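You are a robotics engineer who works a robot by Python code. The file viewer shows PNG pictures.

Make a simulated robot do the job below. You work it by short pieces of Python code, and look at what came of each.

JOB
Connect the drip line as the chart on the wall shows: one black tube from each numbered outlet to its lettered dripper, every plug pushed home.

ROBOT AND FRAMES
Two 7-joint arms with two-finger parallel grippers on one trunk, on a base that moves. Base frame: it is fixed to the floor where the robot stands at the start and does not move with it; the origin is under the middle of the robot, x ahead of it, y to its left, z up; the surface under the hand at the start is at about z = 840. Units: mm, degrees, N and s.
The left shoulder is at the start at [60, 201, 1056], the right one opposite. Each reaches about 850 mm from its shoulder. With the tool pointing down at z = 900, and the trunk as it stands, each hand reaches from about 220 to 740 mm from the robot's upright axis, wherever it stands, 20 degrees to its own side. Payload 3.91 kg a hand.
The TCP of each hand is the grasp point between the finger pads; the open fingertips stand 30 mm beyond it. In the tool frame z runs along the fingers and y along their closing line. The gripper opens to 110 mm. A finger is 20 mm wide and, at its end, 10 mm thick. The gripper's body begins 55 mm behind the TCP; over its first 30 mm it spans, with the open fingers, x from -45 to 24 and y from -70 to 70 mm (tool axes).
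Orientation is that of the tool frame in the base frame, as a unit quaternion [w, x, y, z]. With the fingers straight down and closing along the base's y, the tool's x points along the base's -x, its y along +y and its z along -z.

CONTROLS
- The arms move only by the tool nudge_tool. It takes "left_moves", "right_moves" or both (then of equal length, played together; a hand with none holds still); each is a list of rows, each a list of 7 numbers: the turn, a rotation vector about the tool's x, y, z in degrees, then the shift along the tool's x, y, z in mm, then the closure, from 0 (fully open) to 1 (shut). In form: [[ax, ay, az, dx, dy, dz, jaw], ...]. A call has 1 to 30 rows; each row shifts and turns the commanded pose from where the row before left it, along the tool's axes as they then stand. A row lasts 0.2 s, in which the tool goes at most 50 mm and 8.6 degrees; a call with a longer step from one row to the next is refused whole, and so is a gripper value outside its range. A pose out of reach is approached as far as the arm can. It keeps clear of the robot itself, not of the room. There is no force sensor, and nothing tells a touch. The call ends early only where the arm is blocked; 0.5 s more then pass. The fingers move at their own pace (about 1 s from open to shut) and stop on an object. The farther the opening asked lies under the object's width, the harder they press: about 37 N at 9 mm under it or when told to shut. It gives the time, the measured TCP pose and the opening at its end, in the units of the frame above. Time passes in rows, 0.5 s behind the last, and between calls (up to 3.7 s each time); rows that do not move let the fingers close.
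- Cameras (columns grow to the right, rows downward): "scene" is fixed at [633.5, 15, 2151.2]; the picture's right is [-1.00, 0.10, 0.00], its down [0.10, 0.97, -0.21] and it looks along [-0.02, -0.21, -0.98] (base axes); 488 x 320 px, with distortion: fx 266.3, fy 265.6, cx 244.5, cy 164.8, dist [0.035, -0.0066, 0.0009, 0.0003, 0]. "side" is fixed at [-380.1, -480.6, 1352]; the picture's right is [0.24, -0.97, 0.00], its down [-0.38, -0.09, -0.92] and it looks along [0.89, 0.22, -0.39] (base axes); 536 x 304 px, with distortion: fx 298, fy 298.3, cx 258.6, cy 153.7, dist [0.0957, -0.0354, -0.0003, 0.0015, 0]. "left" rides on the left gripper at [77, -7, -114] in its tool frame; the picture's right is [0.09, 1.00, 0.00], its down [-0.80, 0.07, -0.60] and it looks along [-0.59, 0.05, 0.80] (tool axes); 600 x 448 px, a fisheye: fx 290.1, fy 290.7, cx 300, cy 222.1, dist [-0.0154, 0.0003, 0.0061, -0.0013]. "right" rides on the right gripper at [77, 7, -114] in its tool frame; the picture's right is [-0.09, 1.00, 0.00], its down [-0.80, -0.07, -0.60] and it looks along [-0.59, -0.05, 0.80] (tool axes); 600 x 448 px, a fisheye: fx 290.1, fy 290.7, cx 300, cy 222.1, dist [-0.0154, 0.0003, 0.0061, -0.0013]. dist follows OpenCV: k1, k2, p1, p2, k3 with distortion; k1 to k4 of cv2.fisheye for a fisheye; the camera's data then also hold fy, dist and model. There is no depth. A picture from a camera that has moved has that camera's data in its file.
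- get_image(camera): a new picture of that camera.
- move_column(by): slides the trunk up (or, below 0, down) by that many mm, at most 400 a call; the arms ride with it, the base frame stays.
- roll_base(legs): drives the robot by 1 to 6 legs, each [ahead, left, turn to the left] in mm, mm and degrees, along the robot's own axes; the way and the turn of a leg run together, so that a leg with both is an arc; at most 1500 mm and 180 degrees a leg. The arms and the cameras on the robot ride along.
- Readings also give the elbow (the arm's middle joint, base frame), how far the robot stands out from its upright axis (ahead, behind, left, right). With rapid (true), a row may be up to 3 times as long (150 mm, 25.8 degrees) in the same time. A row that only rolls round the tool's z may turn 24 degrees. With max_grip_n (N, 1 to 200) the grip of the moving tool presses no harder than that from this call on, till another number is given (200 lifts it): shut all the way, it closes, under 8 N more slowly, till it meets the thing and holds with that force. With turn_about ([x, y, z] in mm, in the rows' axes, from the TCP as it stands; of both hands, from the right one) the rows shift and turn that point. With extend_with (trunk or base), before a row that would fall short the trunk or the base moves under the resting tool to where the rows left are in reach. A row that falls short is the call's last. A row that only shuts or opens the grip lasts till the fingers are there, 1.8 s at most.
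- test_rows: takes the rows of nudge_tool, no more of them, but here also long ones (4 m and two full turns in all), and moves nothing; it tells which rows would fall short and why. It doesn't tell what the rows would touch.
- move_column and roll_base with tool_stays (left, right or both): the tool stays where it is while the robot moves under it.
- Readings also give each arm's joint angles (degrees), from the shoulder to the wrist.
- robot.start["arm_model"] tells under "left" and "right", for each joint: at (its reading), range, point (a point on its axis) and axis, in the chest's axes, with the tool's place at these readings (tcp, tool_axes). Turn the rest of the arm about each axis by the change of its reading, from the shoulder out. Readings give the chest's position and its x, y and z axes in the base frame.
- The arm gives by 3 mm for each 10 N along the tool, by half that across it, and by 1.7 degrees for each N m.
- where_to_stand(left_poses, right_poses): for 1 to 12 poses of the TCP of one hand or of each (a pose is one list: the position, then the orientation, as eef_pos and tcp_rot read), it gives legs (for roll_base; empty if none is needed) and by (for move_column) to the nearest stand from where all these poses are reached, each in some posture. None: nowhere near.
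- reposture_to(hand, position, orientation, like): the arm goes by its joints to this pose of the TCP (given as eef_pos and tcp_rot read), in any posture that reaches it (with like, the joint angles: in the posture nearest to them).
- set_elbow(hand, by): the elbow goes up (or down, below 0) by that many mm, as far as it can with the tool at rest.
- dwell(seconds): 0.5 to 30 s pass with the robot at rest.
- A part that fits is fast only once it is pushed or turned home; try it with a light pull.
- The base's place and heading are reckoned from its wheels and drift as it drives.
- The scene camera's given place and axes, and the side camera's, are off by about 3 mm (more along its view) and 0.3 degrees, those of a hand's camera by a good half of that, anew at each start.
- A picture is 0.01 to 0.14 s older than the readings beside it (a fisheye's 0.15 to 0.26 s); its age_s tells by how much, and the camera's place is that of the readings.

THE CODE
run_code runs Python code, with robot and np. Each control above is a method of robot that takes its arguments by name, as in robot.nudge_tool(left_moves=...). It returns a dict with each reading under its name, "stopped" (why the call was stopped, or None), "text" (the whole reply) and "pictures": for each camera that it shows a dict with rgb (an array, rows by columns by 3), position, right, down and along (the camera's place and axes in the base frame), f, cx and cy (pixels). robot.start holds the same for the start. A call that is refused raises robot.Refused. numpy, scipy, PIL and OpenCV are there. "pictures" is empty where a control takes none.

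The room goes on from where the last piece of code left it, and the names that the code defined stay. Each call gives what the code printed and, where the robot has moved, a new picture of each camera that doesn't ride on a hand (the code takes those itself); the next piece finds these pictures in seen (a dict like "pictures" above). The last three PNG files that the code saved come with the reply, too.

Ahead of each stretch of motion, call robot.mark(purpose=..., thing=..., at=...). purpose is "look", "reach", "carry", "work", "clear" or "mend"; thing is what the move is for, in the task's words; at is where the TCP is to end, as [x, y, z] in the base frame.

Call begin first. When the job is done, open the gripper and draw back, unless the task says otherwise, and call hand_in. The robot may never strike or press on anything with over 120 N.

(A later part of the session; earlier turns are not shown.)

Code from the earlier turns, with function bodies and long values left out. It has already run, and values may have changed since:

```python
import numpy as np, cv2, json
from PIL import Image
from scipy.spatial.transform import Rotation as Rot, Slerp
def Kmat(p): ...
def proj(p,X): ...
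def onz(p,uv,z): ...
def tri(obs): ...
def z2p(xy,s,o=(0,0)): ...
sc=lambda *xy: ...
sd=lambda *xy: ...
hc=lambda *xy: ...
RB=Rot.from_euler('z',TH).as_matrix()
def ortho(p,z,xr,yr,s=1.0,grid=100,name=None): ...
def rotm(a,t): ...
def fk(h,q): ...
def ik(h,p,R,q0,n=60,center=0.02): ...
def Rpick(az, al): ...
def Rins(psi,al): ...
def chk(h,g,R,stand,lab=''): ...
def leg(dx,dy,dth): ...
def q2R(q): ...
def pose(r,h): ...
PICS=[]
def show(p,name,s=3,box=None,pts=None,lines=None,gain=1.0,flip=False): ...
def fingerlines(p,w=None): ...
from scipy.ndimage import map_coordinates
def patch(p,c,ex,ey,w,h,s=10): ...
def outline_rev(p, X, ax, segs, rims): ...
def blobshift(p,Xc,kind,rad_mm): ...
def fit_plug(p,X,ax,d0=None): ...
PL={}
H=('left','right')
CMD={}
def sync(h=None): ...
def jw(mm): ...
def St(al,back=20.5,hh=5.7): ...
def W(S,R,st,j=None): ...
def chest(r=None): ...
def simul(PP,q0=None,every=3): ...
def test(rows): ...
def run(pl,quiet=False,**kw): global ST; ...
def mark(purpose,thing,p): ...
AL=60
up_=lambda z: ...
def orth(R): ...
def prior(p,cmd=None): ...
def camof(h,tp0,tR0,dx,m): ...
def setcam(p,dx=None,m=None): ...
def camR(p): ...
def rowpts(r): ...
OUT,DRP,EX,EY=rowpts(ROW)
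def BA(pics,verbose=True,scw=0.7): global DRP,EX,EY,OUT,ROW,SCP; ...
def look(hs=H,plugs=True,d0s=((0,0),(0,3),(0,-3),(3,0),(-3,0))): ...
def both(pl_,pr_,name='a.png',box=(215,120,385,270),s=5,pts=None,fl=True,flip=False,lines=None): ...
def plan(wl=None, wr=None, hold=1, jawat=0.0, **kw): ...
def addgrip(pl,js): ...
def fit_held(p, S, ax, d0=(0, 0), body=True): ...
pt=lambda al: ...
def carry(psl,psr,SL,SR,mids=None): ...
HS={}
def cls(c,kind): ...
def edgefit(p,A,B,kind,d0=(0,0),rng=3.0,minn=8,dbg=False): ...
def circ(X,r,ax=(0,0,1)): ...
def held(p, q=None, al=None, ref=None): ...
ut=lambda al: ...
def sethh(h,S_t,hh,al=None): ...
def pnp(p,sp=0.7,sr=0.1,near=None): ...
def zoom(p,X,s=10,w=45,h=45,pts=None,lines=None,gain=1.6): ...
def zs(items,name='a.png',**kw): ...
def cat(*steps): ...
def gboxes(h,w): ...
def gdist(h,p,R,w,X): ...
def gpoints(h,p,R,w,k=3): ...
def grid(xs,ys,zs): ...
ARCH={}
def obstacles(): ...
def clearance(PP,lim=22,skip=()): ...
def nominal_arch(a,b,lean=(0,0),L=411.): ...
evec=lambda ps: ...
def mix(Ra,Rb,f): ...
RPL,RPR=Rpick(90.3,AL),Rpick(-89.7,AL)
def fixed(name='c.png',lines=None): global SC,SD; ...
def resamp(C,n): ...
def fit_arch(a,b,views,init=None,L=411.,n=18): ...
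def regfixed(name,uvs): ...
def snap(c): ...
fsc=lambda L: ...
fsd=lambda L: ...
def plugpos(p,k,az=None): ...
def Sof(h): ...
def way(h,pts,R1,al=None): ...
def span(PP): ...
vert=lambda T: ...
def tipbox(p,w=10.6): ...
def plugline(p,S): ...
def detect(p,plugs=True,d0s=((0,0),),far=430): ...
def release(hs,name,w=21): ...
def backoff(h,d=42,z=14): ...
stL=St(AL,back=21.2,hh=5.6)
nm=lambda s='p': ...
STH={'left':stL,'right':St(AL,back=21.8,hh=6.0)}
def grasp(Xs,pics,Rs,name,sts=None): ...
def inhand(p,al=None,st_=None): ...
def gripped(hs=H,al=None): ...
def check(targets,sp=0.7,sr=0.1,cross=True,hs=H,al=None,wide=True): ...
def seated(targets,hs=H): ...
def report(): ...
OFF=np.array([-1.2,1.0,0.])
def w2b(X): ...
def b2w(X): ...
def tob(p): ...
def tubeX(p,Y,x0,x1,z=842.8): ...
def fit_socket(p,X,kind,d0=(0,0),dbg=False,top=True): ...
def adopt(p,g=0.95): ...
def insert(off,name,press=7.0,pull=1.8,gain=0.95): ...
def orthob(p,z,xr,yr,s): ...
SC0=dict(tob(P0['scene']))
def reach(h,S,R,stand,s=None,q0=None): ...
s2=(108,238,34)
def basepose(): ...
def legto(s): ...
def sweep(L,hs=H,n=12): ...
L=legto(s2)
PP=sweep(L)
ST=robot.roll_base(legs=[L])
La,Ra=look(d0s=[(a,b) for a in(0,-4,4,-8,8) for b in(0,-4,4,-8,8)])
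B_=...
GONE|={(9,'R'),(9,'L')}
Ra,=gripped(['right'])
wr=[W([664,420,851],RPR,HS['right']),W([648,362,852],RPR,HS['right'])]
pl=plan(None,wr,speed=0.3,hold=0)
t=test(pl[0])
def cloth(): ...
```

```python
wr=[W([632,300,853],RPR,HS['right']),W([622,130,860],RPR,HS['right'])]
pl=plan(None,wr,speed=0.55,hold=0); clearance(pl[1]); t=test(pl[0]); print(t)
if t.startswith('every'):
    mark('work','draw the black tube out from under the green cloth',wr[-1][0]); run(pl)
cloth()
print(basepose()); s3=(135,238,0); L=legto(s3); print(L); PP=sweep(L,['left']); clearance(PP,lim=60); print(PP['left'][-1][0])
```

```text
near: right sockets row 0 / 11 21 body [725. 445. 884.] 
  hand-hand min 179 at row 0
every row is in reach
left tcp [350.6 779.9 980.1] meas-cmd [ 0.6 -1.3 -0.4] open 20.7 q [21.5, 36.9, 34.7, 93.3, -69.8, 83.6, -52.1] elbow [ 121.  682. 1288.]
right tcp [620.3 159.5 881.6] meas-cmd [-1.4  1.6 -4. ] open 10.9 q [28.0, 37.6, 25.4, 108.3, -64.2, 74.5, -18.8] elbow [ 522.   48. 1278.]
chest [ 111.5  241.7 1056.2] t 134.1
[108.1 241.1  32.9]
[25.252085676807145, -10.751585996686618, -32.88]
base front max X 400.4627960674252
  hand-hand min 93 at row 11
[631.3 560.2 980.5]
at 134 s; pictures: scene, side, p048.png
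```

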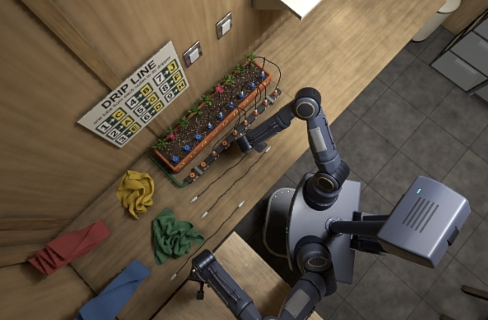

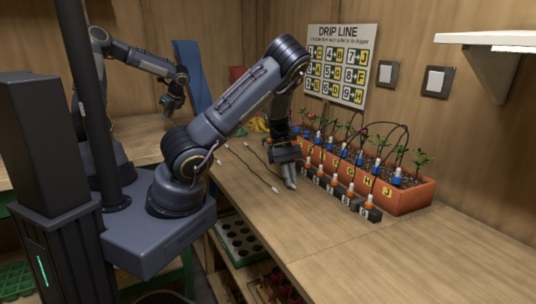

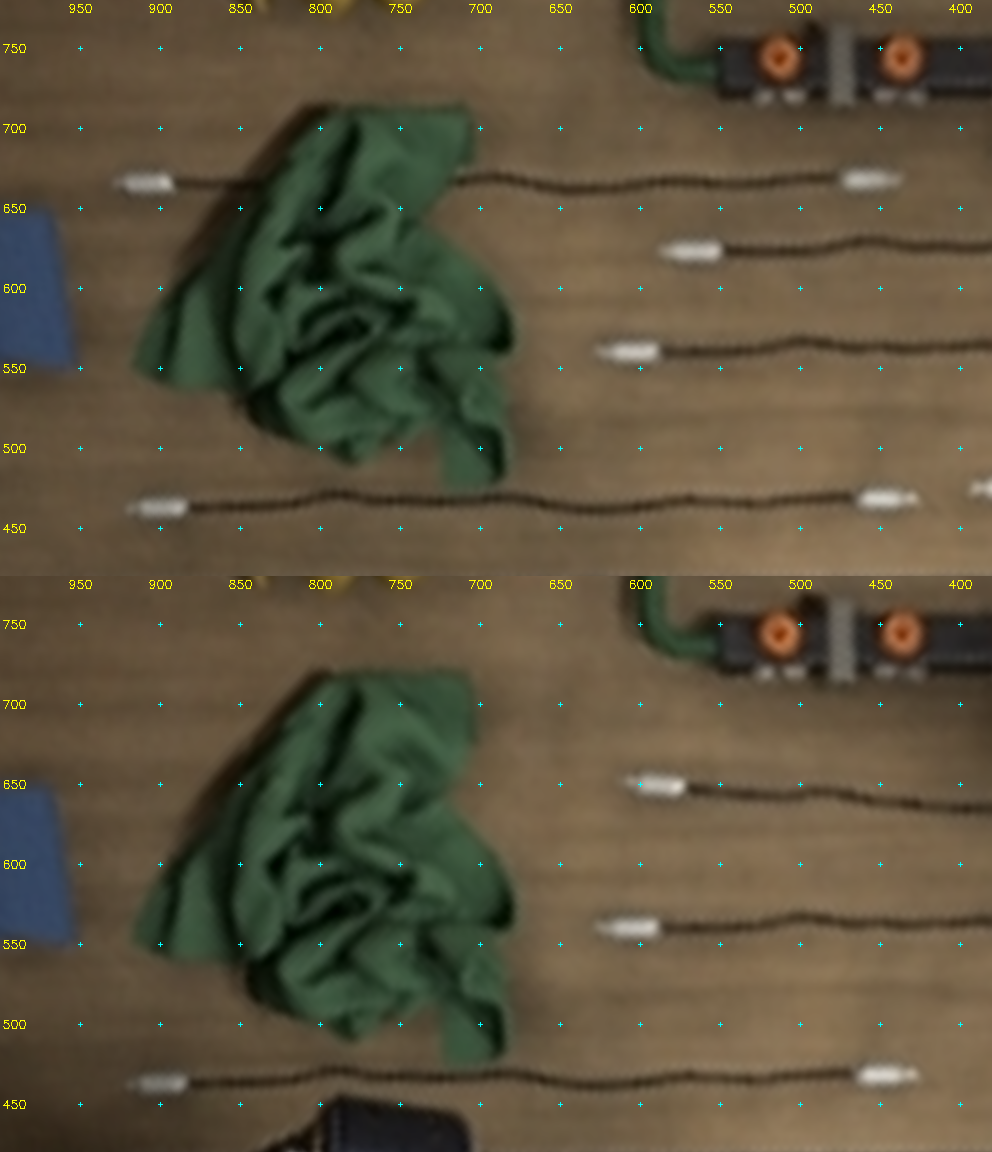

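```python
mark('reach','far plug of the black tube for outlet 1 to dripper C',PP['left'][-1][0])
ST=robot.roll_base(legs=[L],tool_stays='right'); print(ST['stopped'],basepose()); report(); sync()
GONE.discard((9,'L')); PL[(9,'L')]=np.array([650,601,846.7]); GONE.add((9,'L'))
La,Ra=look(d0s=[(a,b) for a in(0,-4,4,-8,8) for b in(0,-4,4,-8,8)])
for p in (La,Ra): pnp(p,2,0.3)
show(La,nm(),2,None,np.vstack([OUT,DRP,PL[(9,'L')],PL[(5,'L')]]),None,1.2)
```

```text
None [137.3 240.    0.2]
left tcp [631.3 562.1 979.4] meas-cmd [ 281.3 -219.    -1.1] open 20.7 q [21.5, 36.8, 34.7, 93.4, -69.8, 83.6, -52.1] elbow [ 386.  603. 1283.]
right tcp [620.9 159.  882.2] meas-cmd [-0.8  1.  -3.4] open 10.9 q [-5.8, 62.9, 32.2, 85.8, -68.5, 88.3, -23.1] elbow [ 494.   14. 1210.]
chest [ 139.3  239.9 1056.3] t 139.3
left 109 [('d', 0), (5, 'L')]
right 110 [('o', 5), ('o', 6), (5, 'R')]
 pnp left [ 0.37 -2.23  0.71  0.05 -0.08 -0.75] n 2 rms 0.05 max 0.1 est-cmd [ 0.33 -2.58  1.56]
 pnp right [-0.55 -4.29 -0.48 -0.19 -0.2   0.09] n 3 rms 0.09 max 0.2 est-cmd [-0.41 -3.55  0.04]
at 139 s; pictures: scene, side, p049.png
```

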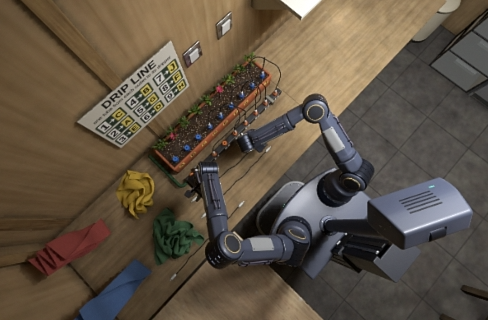

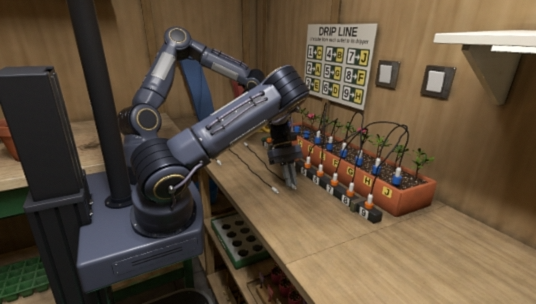

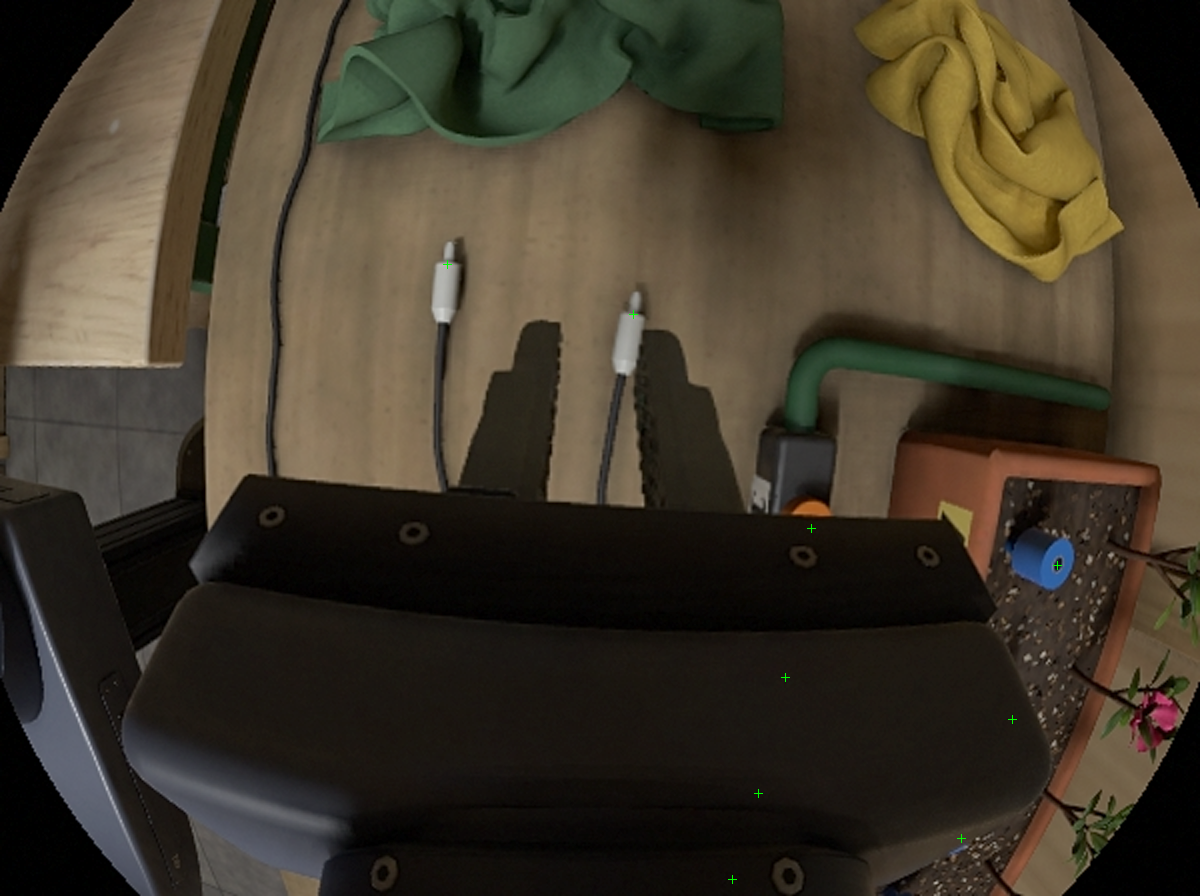

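```python
OFF=OFF+[0,-3.0,0]
def plugaz(p,X,az0):
    # heading of a lying plug from the middle line of its white body
    best=[]
    for s in (-20,-16,-12,-8,-4,4,7):
        ts=np.arange(-10,10.01,0.25); W_=X+s*evec(az0)+np.outer(ts,evec(az0+90)); u=proj(p,W_)
        g=map_coordinates(p['rgb'][...,2].astype(float),[u[:,1],u[:,0]],order=1); m=g>(g.max()+np.median(np.r_[g[:6],g[-6:]]))/2
        best.append((s,(ts[m].min()+ts[m].max())/2))
    k=np.polyfit(*np.array(best).T,1); return az0+np.degrees(np.arctan(k[0]))
az=plugaz(La,PL[(9,'L')],85); A_=plugpos(La,(9,'L'),az); PL[(9,'L')]=A_; az=plugaz(La,A_,az); print(az)
adopt(La); adopt(Ra); RP9=Rpick(az,AL)
wl=[W(A_+up_(32),RP9,stL)]
pl=plan(wl,None,speed=0.6,hold=3); clearance(pl[1]); t=test(pl[0]); print(t)
if t.startswith('every'):
    mark('reach','far plug of the black tube for outlet 1 to dripper C',wl[-1][0]); run(pl)
    La,=look(['left']); pnp(La,1.0,0.2); A_=plugpos(La,(9,'L'),az); print(plugaz(La,A_,az))
    show(La,nm(),2,None,np.vstack([OUT,DRP,A_]),None,1.2)
print('green table',[tri([(PICS[109],hc(*a)),(SC0,z2p((703,695),3))]) for a in [(150,362),(182,362)]])
```

```text
(9, 'L') [649.9 601.2 846.7] was [650.  601.  846.7] 17 0.10
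83.38246199255049
  hand-hand min 67 at row 3
every row is in reach
left tcp [646.5 573.1 904.3] meas-cmd [-0.2 -0.8  0.2] open 20.7 q [23.3, 44.1, 30.0, 94.9, -78.4, 73.8, -51.7] elbow [ 412.  609. 1252.]
right tcp [621.2 156.  882.4] meas-cmd [0.7 0.4 0.2] open 10.9 q [-5.8, 62.9, 32.2, 85.8, -68.5, 88.3, -23.2] elbow [ 494.   11. 1210.]
chest [ 139.3  237.  1056.3] t 141.4
left 111 [('d', 1), (5, 'L')]
 pnp left [ 0.26  0.01 -0.99  0.09 -0.01 -0.3 ] n 2 rms 0.05 max 0.1 est-cmd [ 0.06 -0.75 -0.16]
(9, 'L') [649.9 601.5 846.7] was [649.9 601.2 846.7] 17 0.14
83.0850405594338
green table [(array([400.7, 568.2, 870.5]), array([ 0. ,  0.3, -0.9,  1. ])), (array([400.7, 568.4, 840.9]), array([ 0. ,  0.2, -0.7,  0.8]))]
at 141 s; pictures: scene, side, p050.png
```

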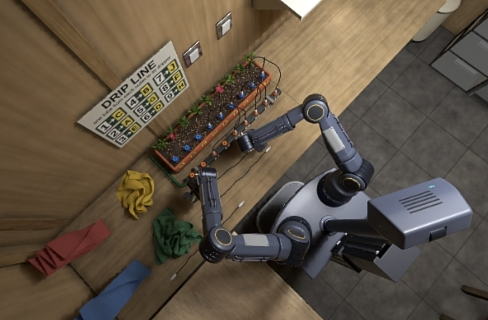

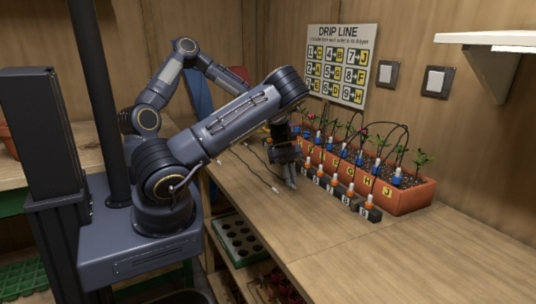

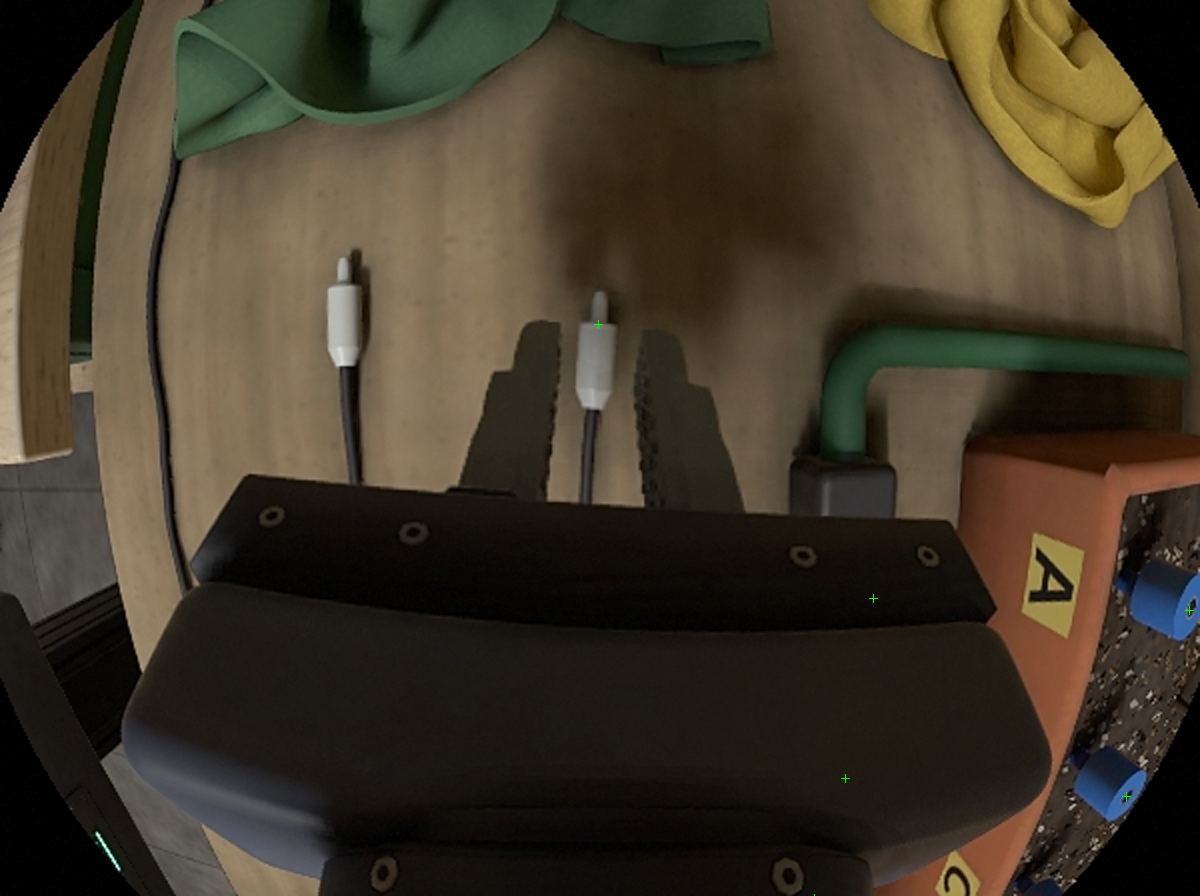

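```python
RP9=Rpick(83.2,AL)
grasp({'left':A_},[La],{'left':RP9},'far plug of the black tube for outlet 1 to dripper C')
La,=gripped(['left'])
Ra,=look(['right']); pnp(Ra,1.0,0.2); X=held(Ra)
RL,RR=Rins(-60,AL),Rins(18,AL); TL,TR=DRP[2],OUT[0]
wl=way('left',[(Sof('left')+[-3,-22,55],0.04),([735,510,1010],0.55),([812,420,1020],0.97),(TL+[-4,10,36],1),(TL+up_(16),1)],RL)
wr=way('right',[(Sof('right')+[-8,8,45],0.04),([595,210,965],0.55),([625,325,965],0.95),([652,405,945],1),([660,420,935],1)],RR)
pl=plan(wl,wr,speed=0.8,hold=3); print(len(pl[0]['left'])); clearance(pl[1]); simul(pl[1],every=5); t=test(pl[0]); print(t); span(pl[1])
```

```text
left tcp [646.  573.8 870.8] meas-cmd [-0.7 -0.4 -1.3] open 10.7 q [24.6, 47.6, 29.0, 95.6, -82.1, 70.8, -49.4] elbow [ 420.  614. 1237.]
right tcp [621.2 156.  882.4] meas-cmd [0.7 0.4 0.2] open 10.9 q [-5.8, 62.9, 32.2, 85.8, -68.5, 88.3, -23.1] elbow [ 494.   11. 1210.]
chest [ 139.5  237.  1056.4] t 143.3
left 112 [(5, 'L')]
 pnp left [ 0.63  3.25 -0.07  0.01 -0.01 -0.04] n 1 rms 0.06 max 0.1 est-cmd [ 0.44  3.19 -0.57]
left in hand [ 9.3 -0.1 34.2] hh seen 6.3 back 18.9 17
right 113 [('o', 5), ('o', 6), (5, 'R')]
 pnp right [-0.17 -0.78 -0.29 -0.09 -0.11 -0.14] n 3 rms 0.11 max 0.2 est-cmd [0.42 0.23 0.34]
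  held right by right [ 0. -0.] 17 -0.56 0.10
   right in tool [11.4 -0.1 36.2] was [11.4 -0.1 36.2]
25
  near: left sockets row 21 / 25 18 tip [819. 364. 948.] 
  hand-hand min 63 at row 21
left 4 [ 23.  38.  32.  87. -57.  70. -62.] e0 wrist [ 653.  494. 1164.]
left 9 [ 27.  38.  36.  71. -32.  70. -71.] e0 wrist [ 683.  557. 1228.]
left 14 [ 31.  44.  42.  65. -13.  61. -72.] e0 wrist [ 704.  591. 1204.]
left 19 [ 33.  55.  47.  67.  -1.  45. -75.] e0 wrist [ 722.  561. 1124.]
left 24 [ 31.  59.  45.  67.  -0.  40. -77.] e0 wrist [ 729.  540. 1091.]
right 4 [ -9.  47.  29.  94. -57.  74. -13.] e0 wrist [ 585.  233. 1148.]
right 9 [-11.  32.  26. 108. -55.  49.  11.] e0 wrist [ 521.  199. 1185.]
right 14 [-29.  31.  10. 117. -89.  28.  73.] e0 wrist [ 468.  220. 1153.]
right 19 [ -35.   51.   15.  108. -123.   48.  125.] e0 wrist [ 454.  320. 1085.]
right 24 [ -37.   58.   16.  100. -123.   50.  125.] e0 wrist [ 467.  357. 1065.]
every row is in reach
span [407 392 377 364 352 341 331 322 314 307 301 287 270 255 242 230 222 215 197 183 180 181 181 181 181]
at 143 s; pictures: scene, side, p051.png
```

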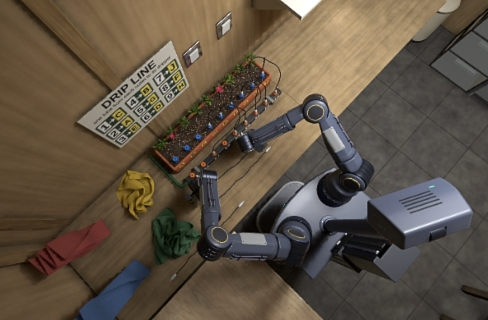

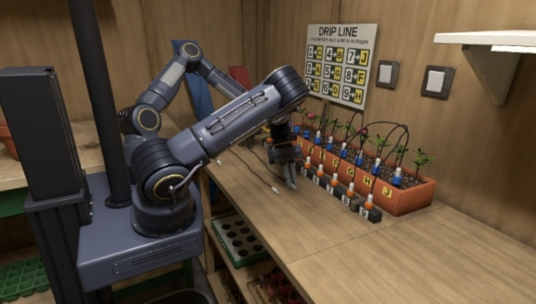

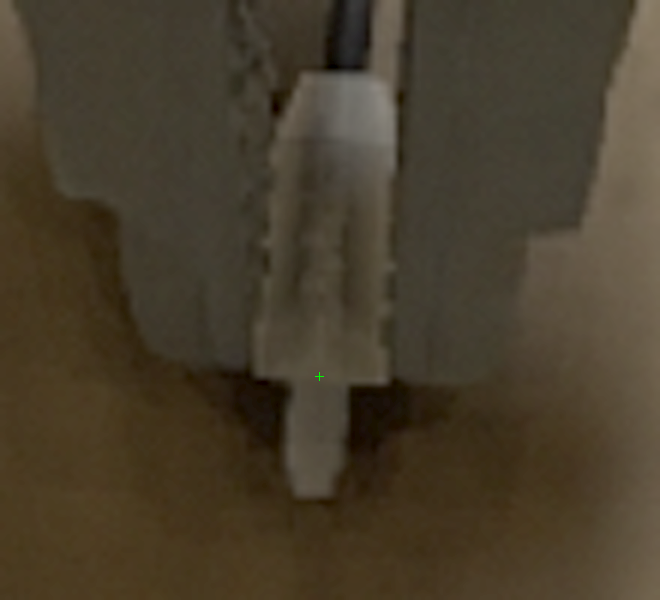

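```python
ps=gripped()
print(HS, stL, STH, AL)
```

```text
left 114 [(5, 'L')]
right 115 [('o', 5), ('o', 6), (5, 'R')]
 pnp left [ 0.63  3.26 -0.08  0.01 -0.01 -0.04] n 1 rms 0.06 max 0.1 est-cmd [ 0.44  3.2  -0.57]
left in hand [ 9.4 -0.1 34.2] hh seen 6.3 back 18.9 17
 pnp right [-0.08 -0.83 -0.19 -0.02 -0.04 -0.11] n 3 rms 0.16 max 0.3 est-cmd [0.52 0.18 0.44]
right in hand [ 8.5 -0.4 42.6] hh seen -4.8 back 22.3 17
{'left': array([ 9.4, -0.1, 34.2]), 'right': array([ 8.5, -0.4, 42.6])} [11.2  0.  35.8] {'left': array([11.2,  0. , 35.8]), 'right': array([11.9,  0. , 35.7])} 60
at 143 s; pictures: p052.png
```

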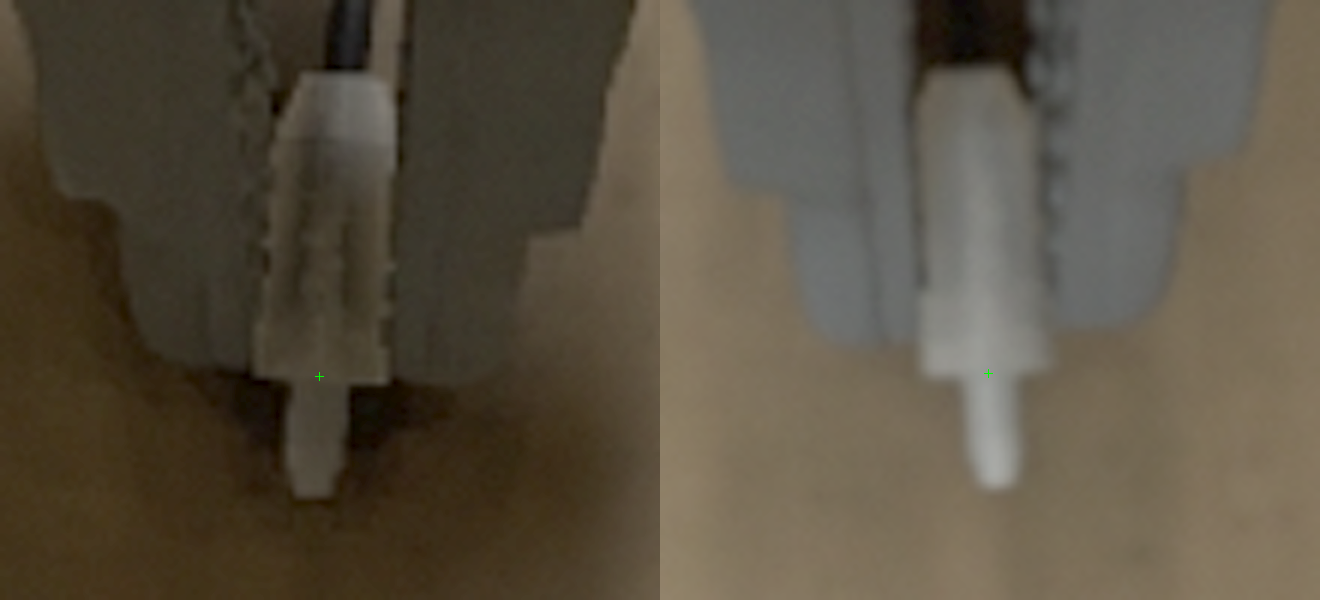

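```python
HS['right']=np.array([11.4,-0.1,36.2]); HS['left']=np.array([9.35,-0.1,34.2])
print(Sof('left'),Sof('right'),TL,TR)
wl=way('left',[(Sof('left')+[-3,-22,55],0.04),([735,510,1010],0.55),([812,420,1020],0.97),(TL+[-4,10,36],1),(TL+up_(16),1)],RL)
wr=way('right',[(Sof('right')+[-8,8,45],0.04),([595,210,965],0.55),([625,325,965],0.95),([652,405,945],1),([660,420,935],1)],RR)
pl=plan(wl,wr,speed=0.8,hold=3); clearance(pl[1]); simul(pl[1]); test(pl[0]); print(span(pl[1]))
```

```text
[649.6 599.2 847.2] [620.7 127.8 856.5] [830.1 364.3 947.7] [733.6 512.4 883.8]
  near: left sockets row 21 / 25 18 tip [819. 364. 948.] 
  hand-hand min 63 at row 21
left 2 [ 21.  39.  30.  93. -69.  71. -56.] e0 wrist [ 637.  470. 1126.]
left 5 [ 24.  37.  33.  84. -52.  69. -64.] e0 wrist [ 660.  507. 1180.]
left 8 [ 26.  37.  35.  74. -37.  69. -70.] e0 wrist [ 678.  545. 1218.]
left 11 [ 29.  40.  38.  67. -24.  68. -72.] e0 wrist [ 692.  577. 1232.]
left 14 [ 31.  44.  42.  65. -13.  61. -72.] e0 wrist [ 704.  591. 1204.]
left 17 [ 34.  50.  47.  65.  -2.  52. -74.] e0 wrist [ 714.  591. 1162.]
left 20 [ 32.  57.  46.  67.  -1.  42. -76.] e0 wrist [ 726.  547. 1105.]
left 23 [ 31.  59.  46.  67.  -0.  40. -77.] e0 wrist [ 729.  540. 1091.]
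left 24 [ 31.  59.  45.  67.  -0.  40. -77.] e0 wrist [ 729.  540. 1091.]
right 2 [ -9.  53.  30.  89. -60.  84. -21.] e0 wrist [ 604.  249. 1122.]
right 5 [ -9.  43.  29.  97. -55.  70.  -9.] e0 wrist [ 574.  225. 1159.]
right 8 [-10.  35.  27. 105. -54.  55.   5.] e0 wrist [ 535.  204. 1181.]
right 11 [-15.  29.  22. 113. -61.  39.  27.] e0 wrist [ 496.  197. 1182.]
right 14 [-29.  31.  10. 117. -89.  28.  73.] e0 wrist [ 468.  220. 1153.]
right 17 [ -33.   39.   12.  118. -121.   41.  119.] e0 wrist [ 444.  258. 1113.]
right 20 [ -37.   56.   15.  103. -123.   50.  125.] e0 wrist [ 461.  346. 1073.]
right 23 [ -37.   58.   16.  100. -123.   50.  125.] e0 wrist [ 467.  357. 1065.]
right 24 [ -37.   58.   16.  100. -123.   50.  125.] e0 wrist [ 467.  357. 1065.]
span [407 392 377 364 352 341 331 322 314 307 301 287 270 255 242 230 222 215 197 183 180 181 181 181 181]
None
at 143 s; pictures: scene, side
```

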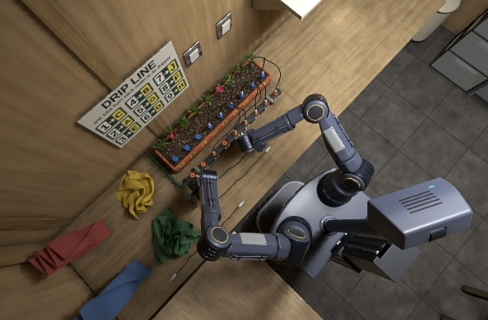

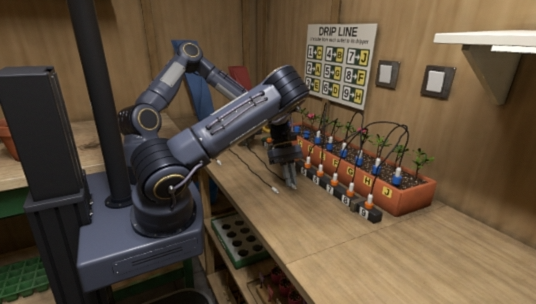

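```python
t=test(pl[0]); print(t)
if 'every row is in reach' in str(t):
    name='black tube from outlet 1 to dripper C'
    mark('carry',name,pl[1]['left'][-1][0]); run(pl)
    ps,off=check({'left':TL}); fixed(nm())
```

```text
every row is in reach
left tcp [816.8 386.7 988.1] meas-cmd [-0.8  0.8 -0.7] open 10.7 q [37.3, 65.1, 61.8, 68.0, -23.3, 41.5, -63.2] elbow [ 437.  661. 1130.]
right tcp [634.9 411.8 964.4] meas-cmd [-0.6 -0.4  1.4] open 10.9 q [-23.9, 62.7, 33.6, 100.2, -127.8, 61.2, 115.1] elbow [ 472.   95. 1245.]
chest [ 139.4  237.5 1056.4] t 149.1
left 116 [('d', 1), ('d', 2)]
right 117 [('o', 0), ('o', 1), ('o', 2), ('o', 3), ('d', 3), ('d', 4), ('d', 5)]
 pnp left [ 0.78 -0.14  0.09 -0.01 -0.01  0.02] n 2 rms 0.07 max 0.1 est-cmd [0.25 0.67 0.06]
 pnp right [ 0.52  0.41  0.13 -0.    0.05  0.1 ] n 7 rms 0.24 max 0.6 est-cmd [-0.25  0.09  2.28]
  held left by left [ 0.3 -0.7] 13 -0.44 0.22
   left in tool [ 9.7  0.  34.3] was [ 9.3 -0.1 34.2]
left shoulder - socket [ 0.4  0.8 15.7]
at 149 s; pictures: scene, side, p053.png, p054.png, p055.png
```

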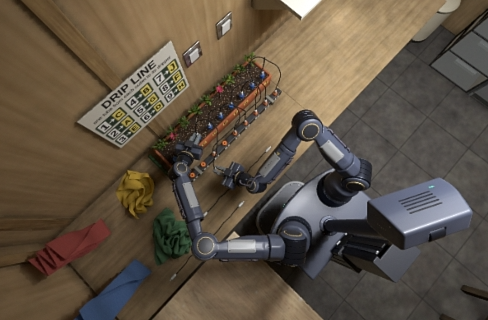

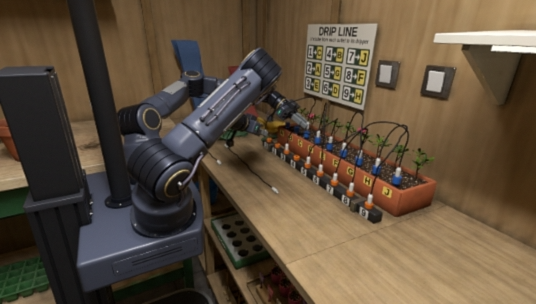

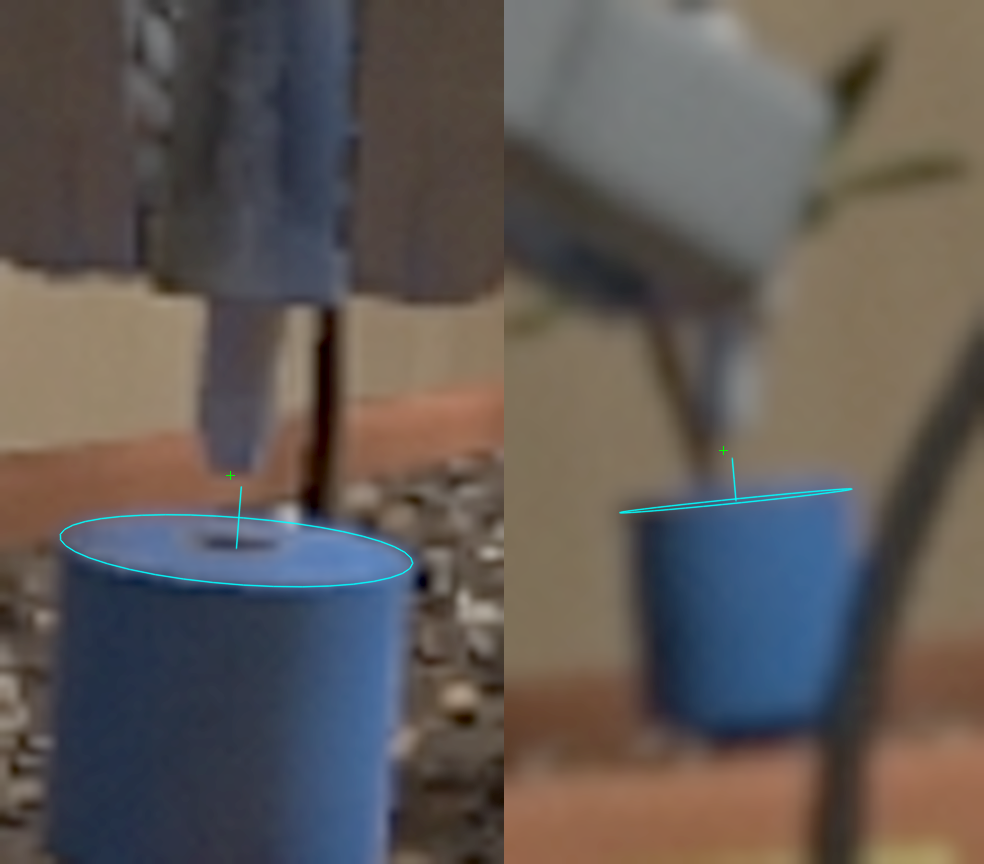

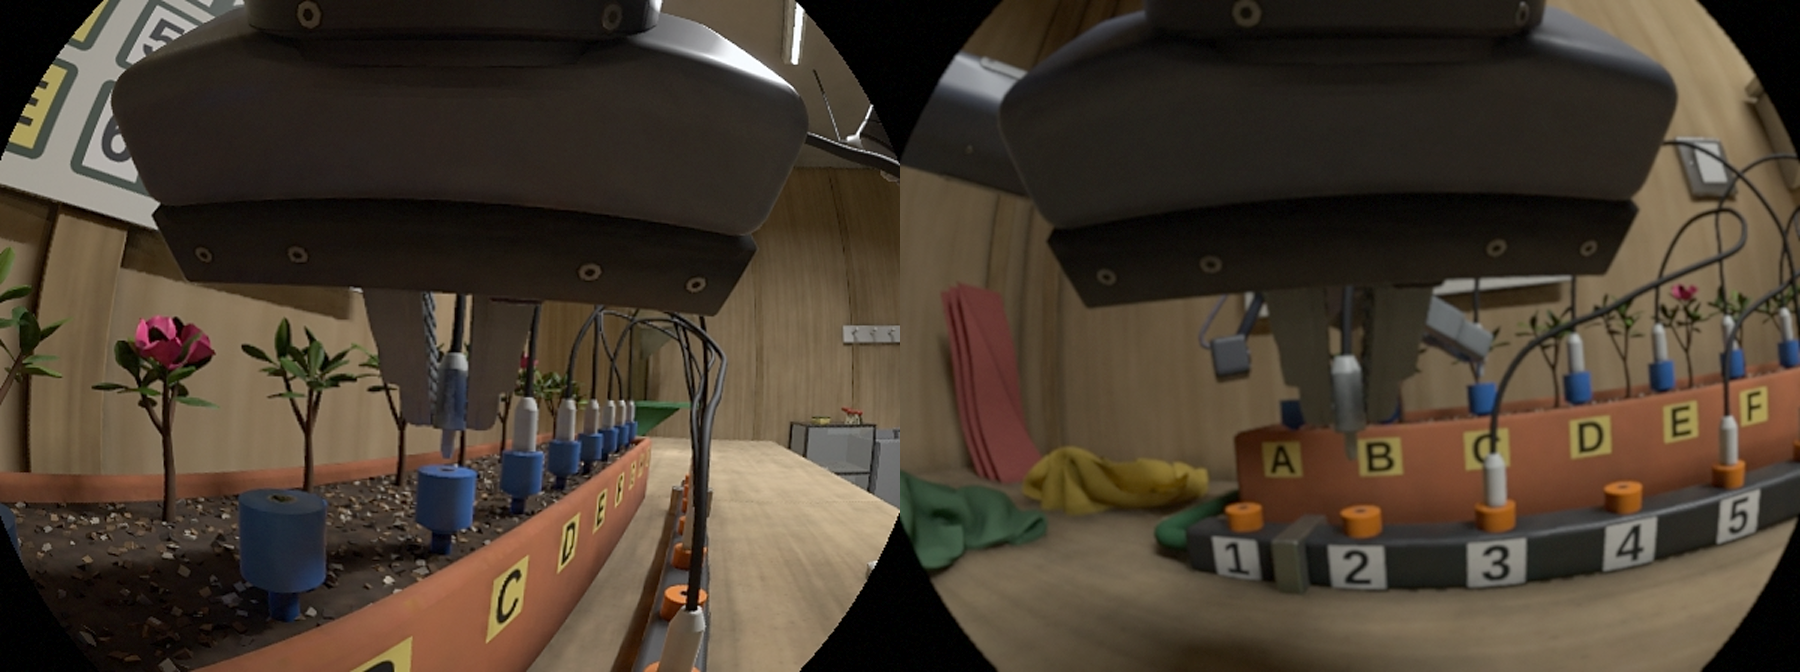

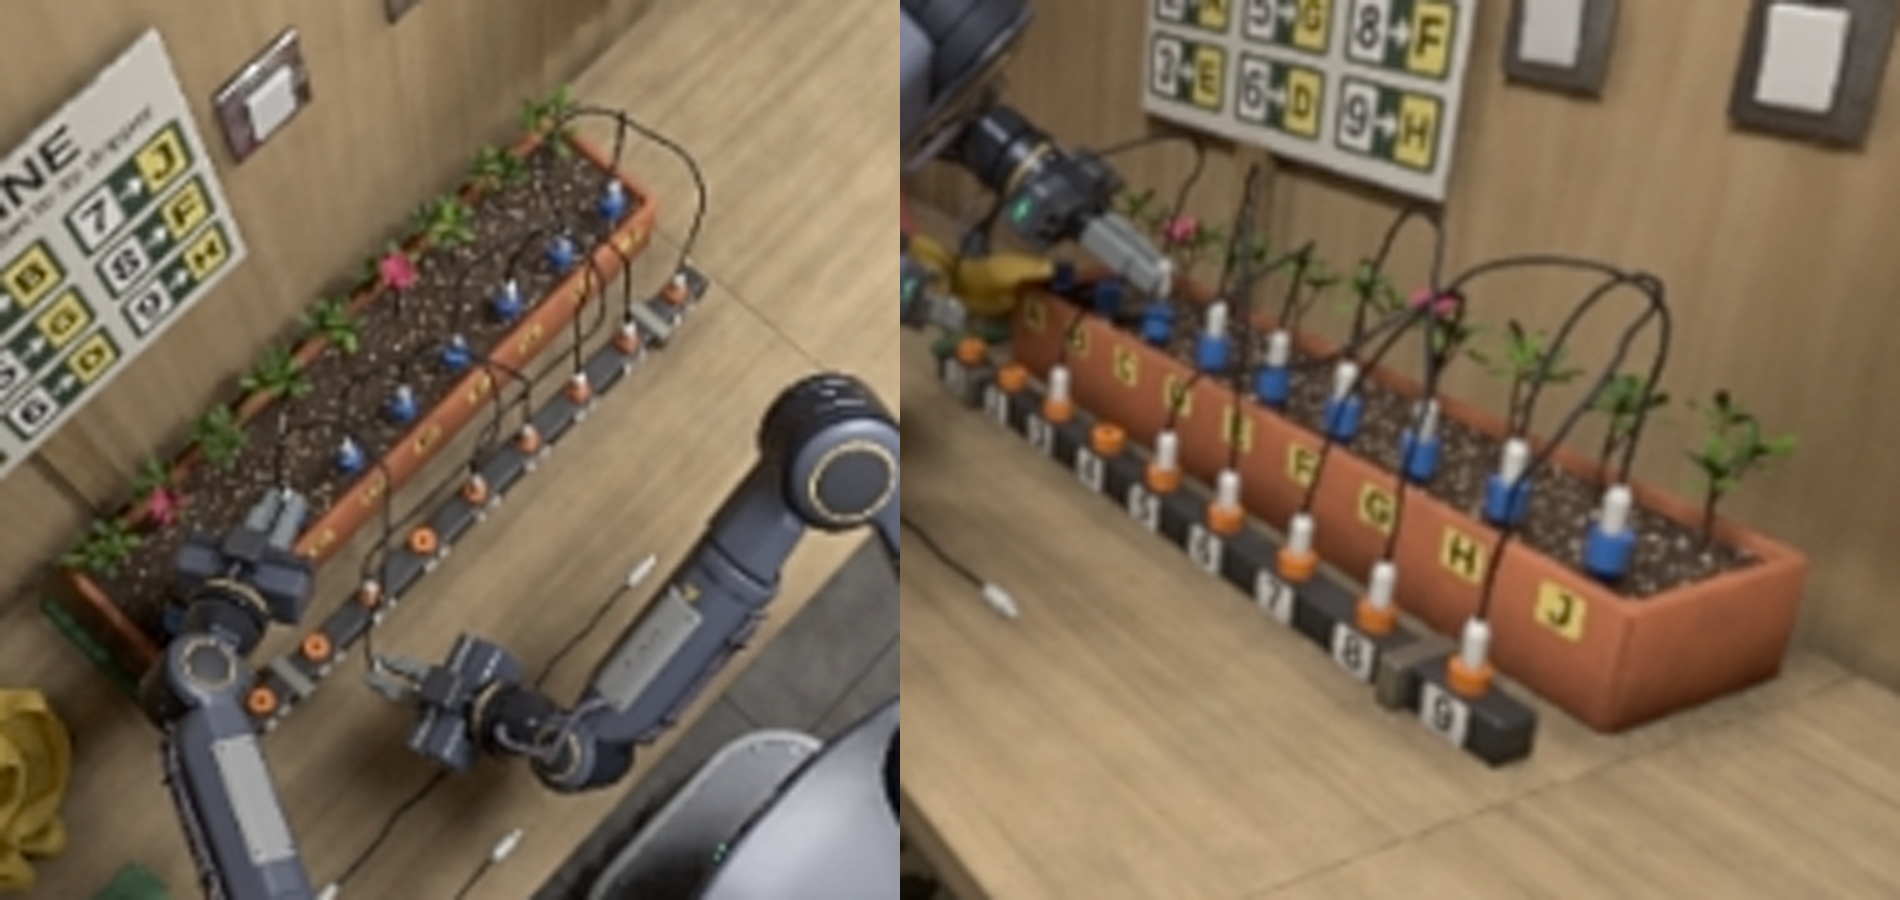

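```python
insert({'left':np.array([0.4,0.6,15.7])},name)
ps=seated({'left':TL})
```

```text
left tcp [818.  386.1 972. ] meas-cmd [ 0.7  0.6 -2.9] open 10.7 q [37.4, 66.5, 61.2, 67.9, -23.5, 41.0, -64.2] elbow [ 440.  660. 1117.]
right tcp [636.  411.2 964.6] meas-cmd [ 0.5 -0.9  1.6] open 10.9 q [-23.9, 62.7, 33.6, 100.2, -127.7, 61.1, 115.0] elbow [ 472.   95. 1245.]
chest [ 139.7  237.2 1055.4] t 152.1
left 120 [('d', 1)]
right 121 [('o', 0), ('o', 1), ('o', 2), ('o', 3), ('d', 3), ('d', 4), ('d', 5)]
 pnp left [-0.15 -0.3   0.34  0.01 -0.    0.  ] n 1 rms 0.01 max 0.0 est-cmd [-0.09  1.24 -1.62]
 pnp right [-0.73 -0.11  0.52  0.    0.14  0.1 ] n 7 rms 0.17 max 0.5 est-cmd [ 0.14 -1.19  2.88]
left shoulder (if not slipped) - socket [-0.6  0.7  0.4]
at 152 s; pictures: scene, side, p056.png
```

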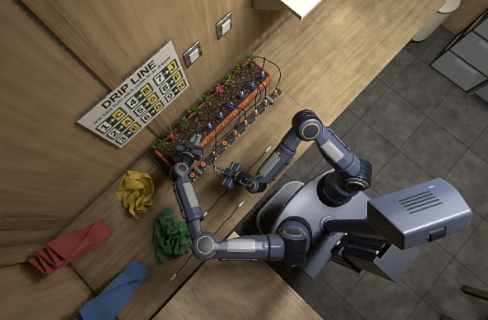

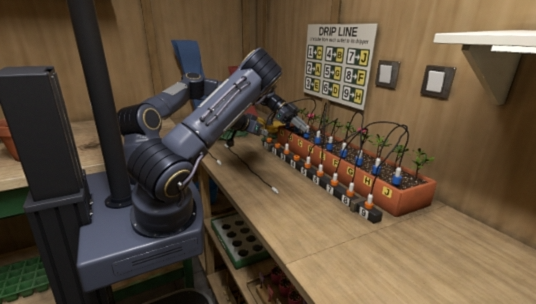

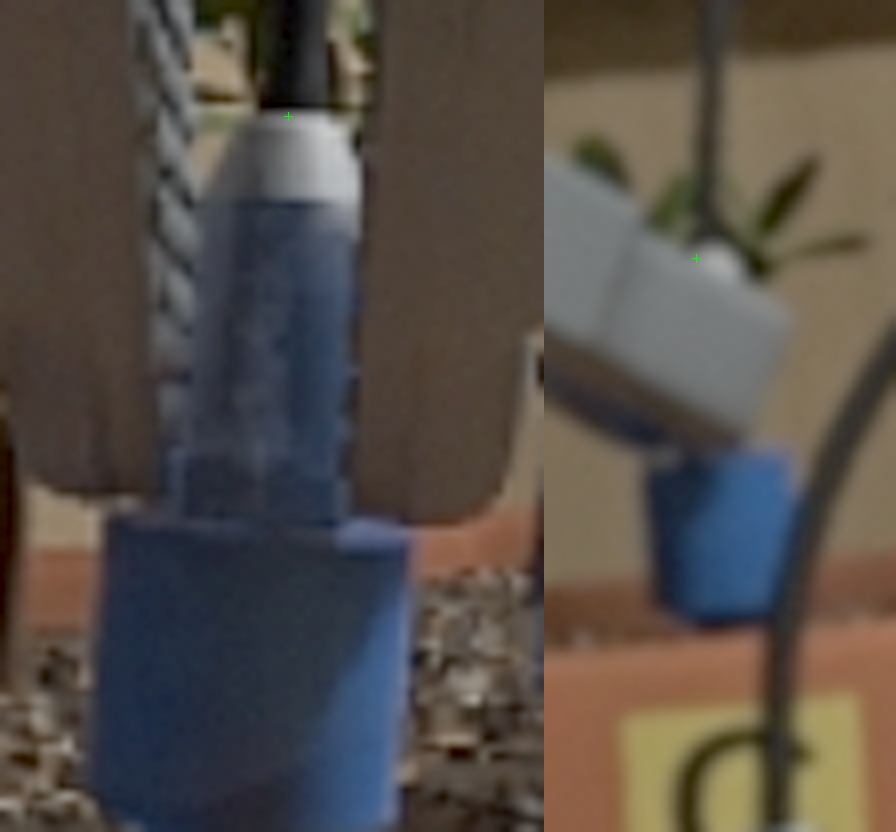

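```python
p=ps['left']
a=zoom(p,TL+up_(2),s=16,w=28,h=24); b=zoom(p,TL+up_(2),s=16,w=28,h=24,lines=[circ(TL,11),circ(TL,5.7)])
g=lambda a:(255*np.clip(a/255.*1.6,0,1)**0.8).astype('uint8')
Image.fromarray(np.hstack([g(np.array(a)),g(np.array(b))])).save(nm())
```

```text
at 152 s; pictures: p057.png
```

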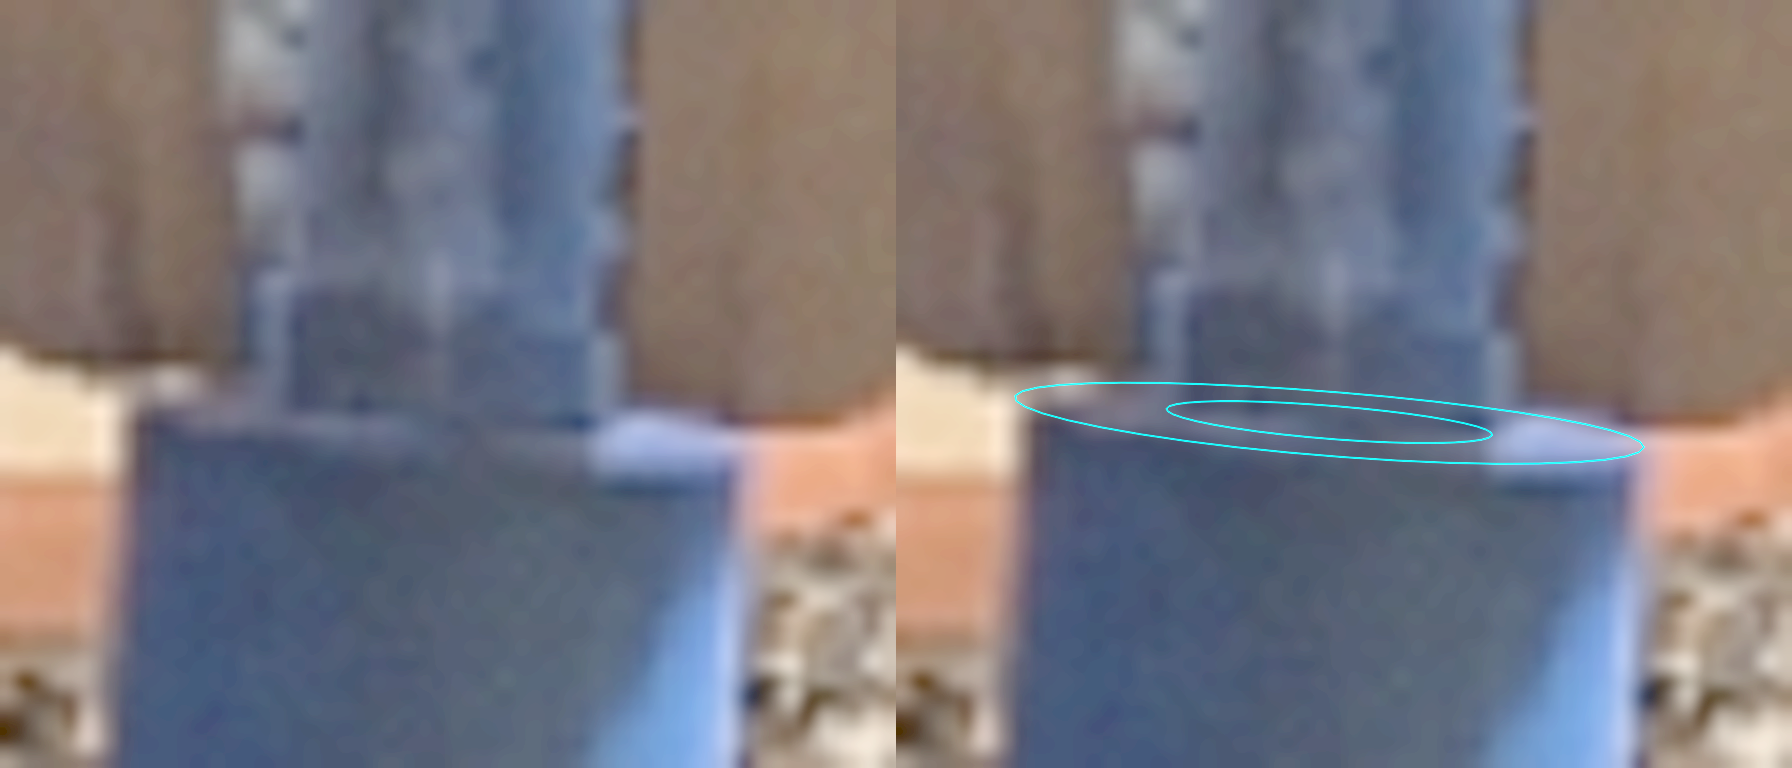

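```python
sel=[]
for p in PICS:
    if p['cam']=='left' and 'tp' in p and p.get('open',99)<13:
        S=p['tp']+p['tR']@stL
        for i in range(9):
            if np.linalg.norm(S-DRP[i])<6: print(p['id'],'ABCDEFGHJ'[i],S-DRP[i]); sel.append((p,i))
ims=[g(np.array(zoom(p,DRP[i]+up_(10),s=8,w=28,h=46,lines=[circ(DRP[i],11)],pts=[DRP[i]+up_(28.5)]))) for p,i in sel]
n=len(ims); 
while len(ims)%4: ims.append(np.zeros_like(ims[0]))
Image.fromarray(np.vstack([np.hstack(ims[k:k+4]) for k in range(0,len(ims),4)])).save(nm())
```

```text
14 H [-0.1 -0.3  1.2]
16 H [-0.4  0.8 -0.7]
18 H [ 0.2 -0.  -0.5]
48 G [ 0.1 -0.1  1. ]
66 F [-0.3 -0.1  0.5]
78 E [-1.1 -0.7  0.4]
96 D [-0.1 -1.7 -0.4]
120 C [-0.3  0.4 -1.9]
at 152 s; pictures: p058.png
```

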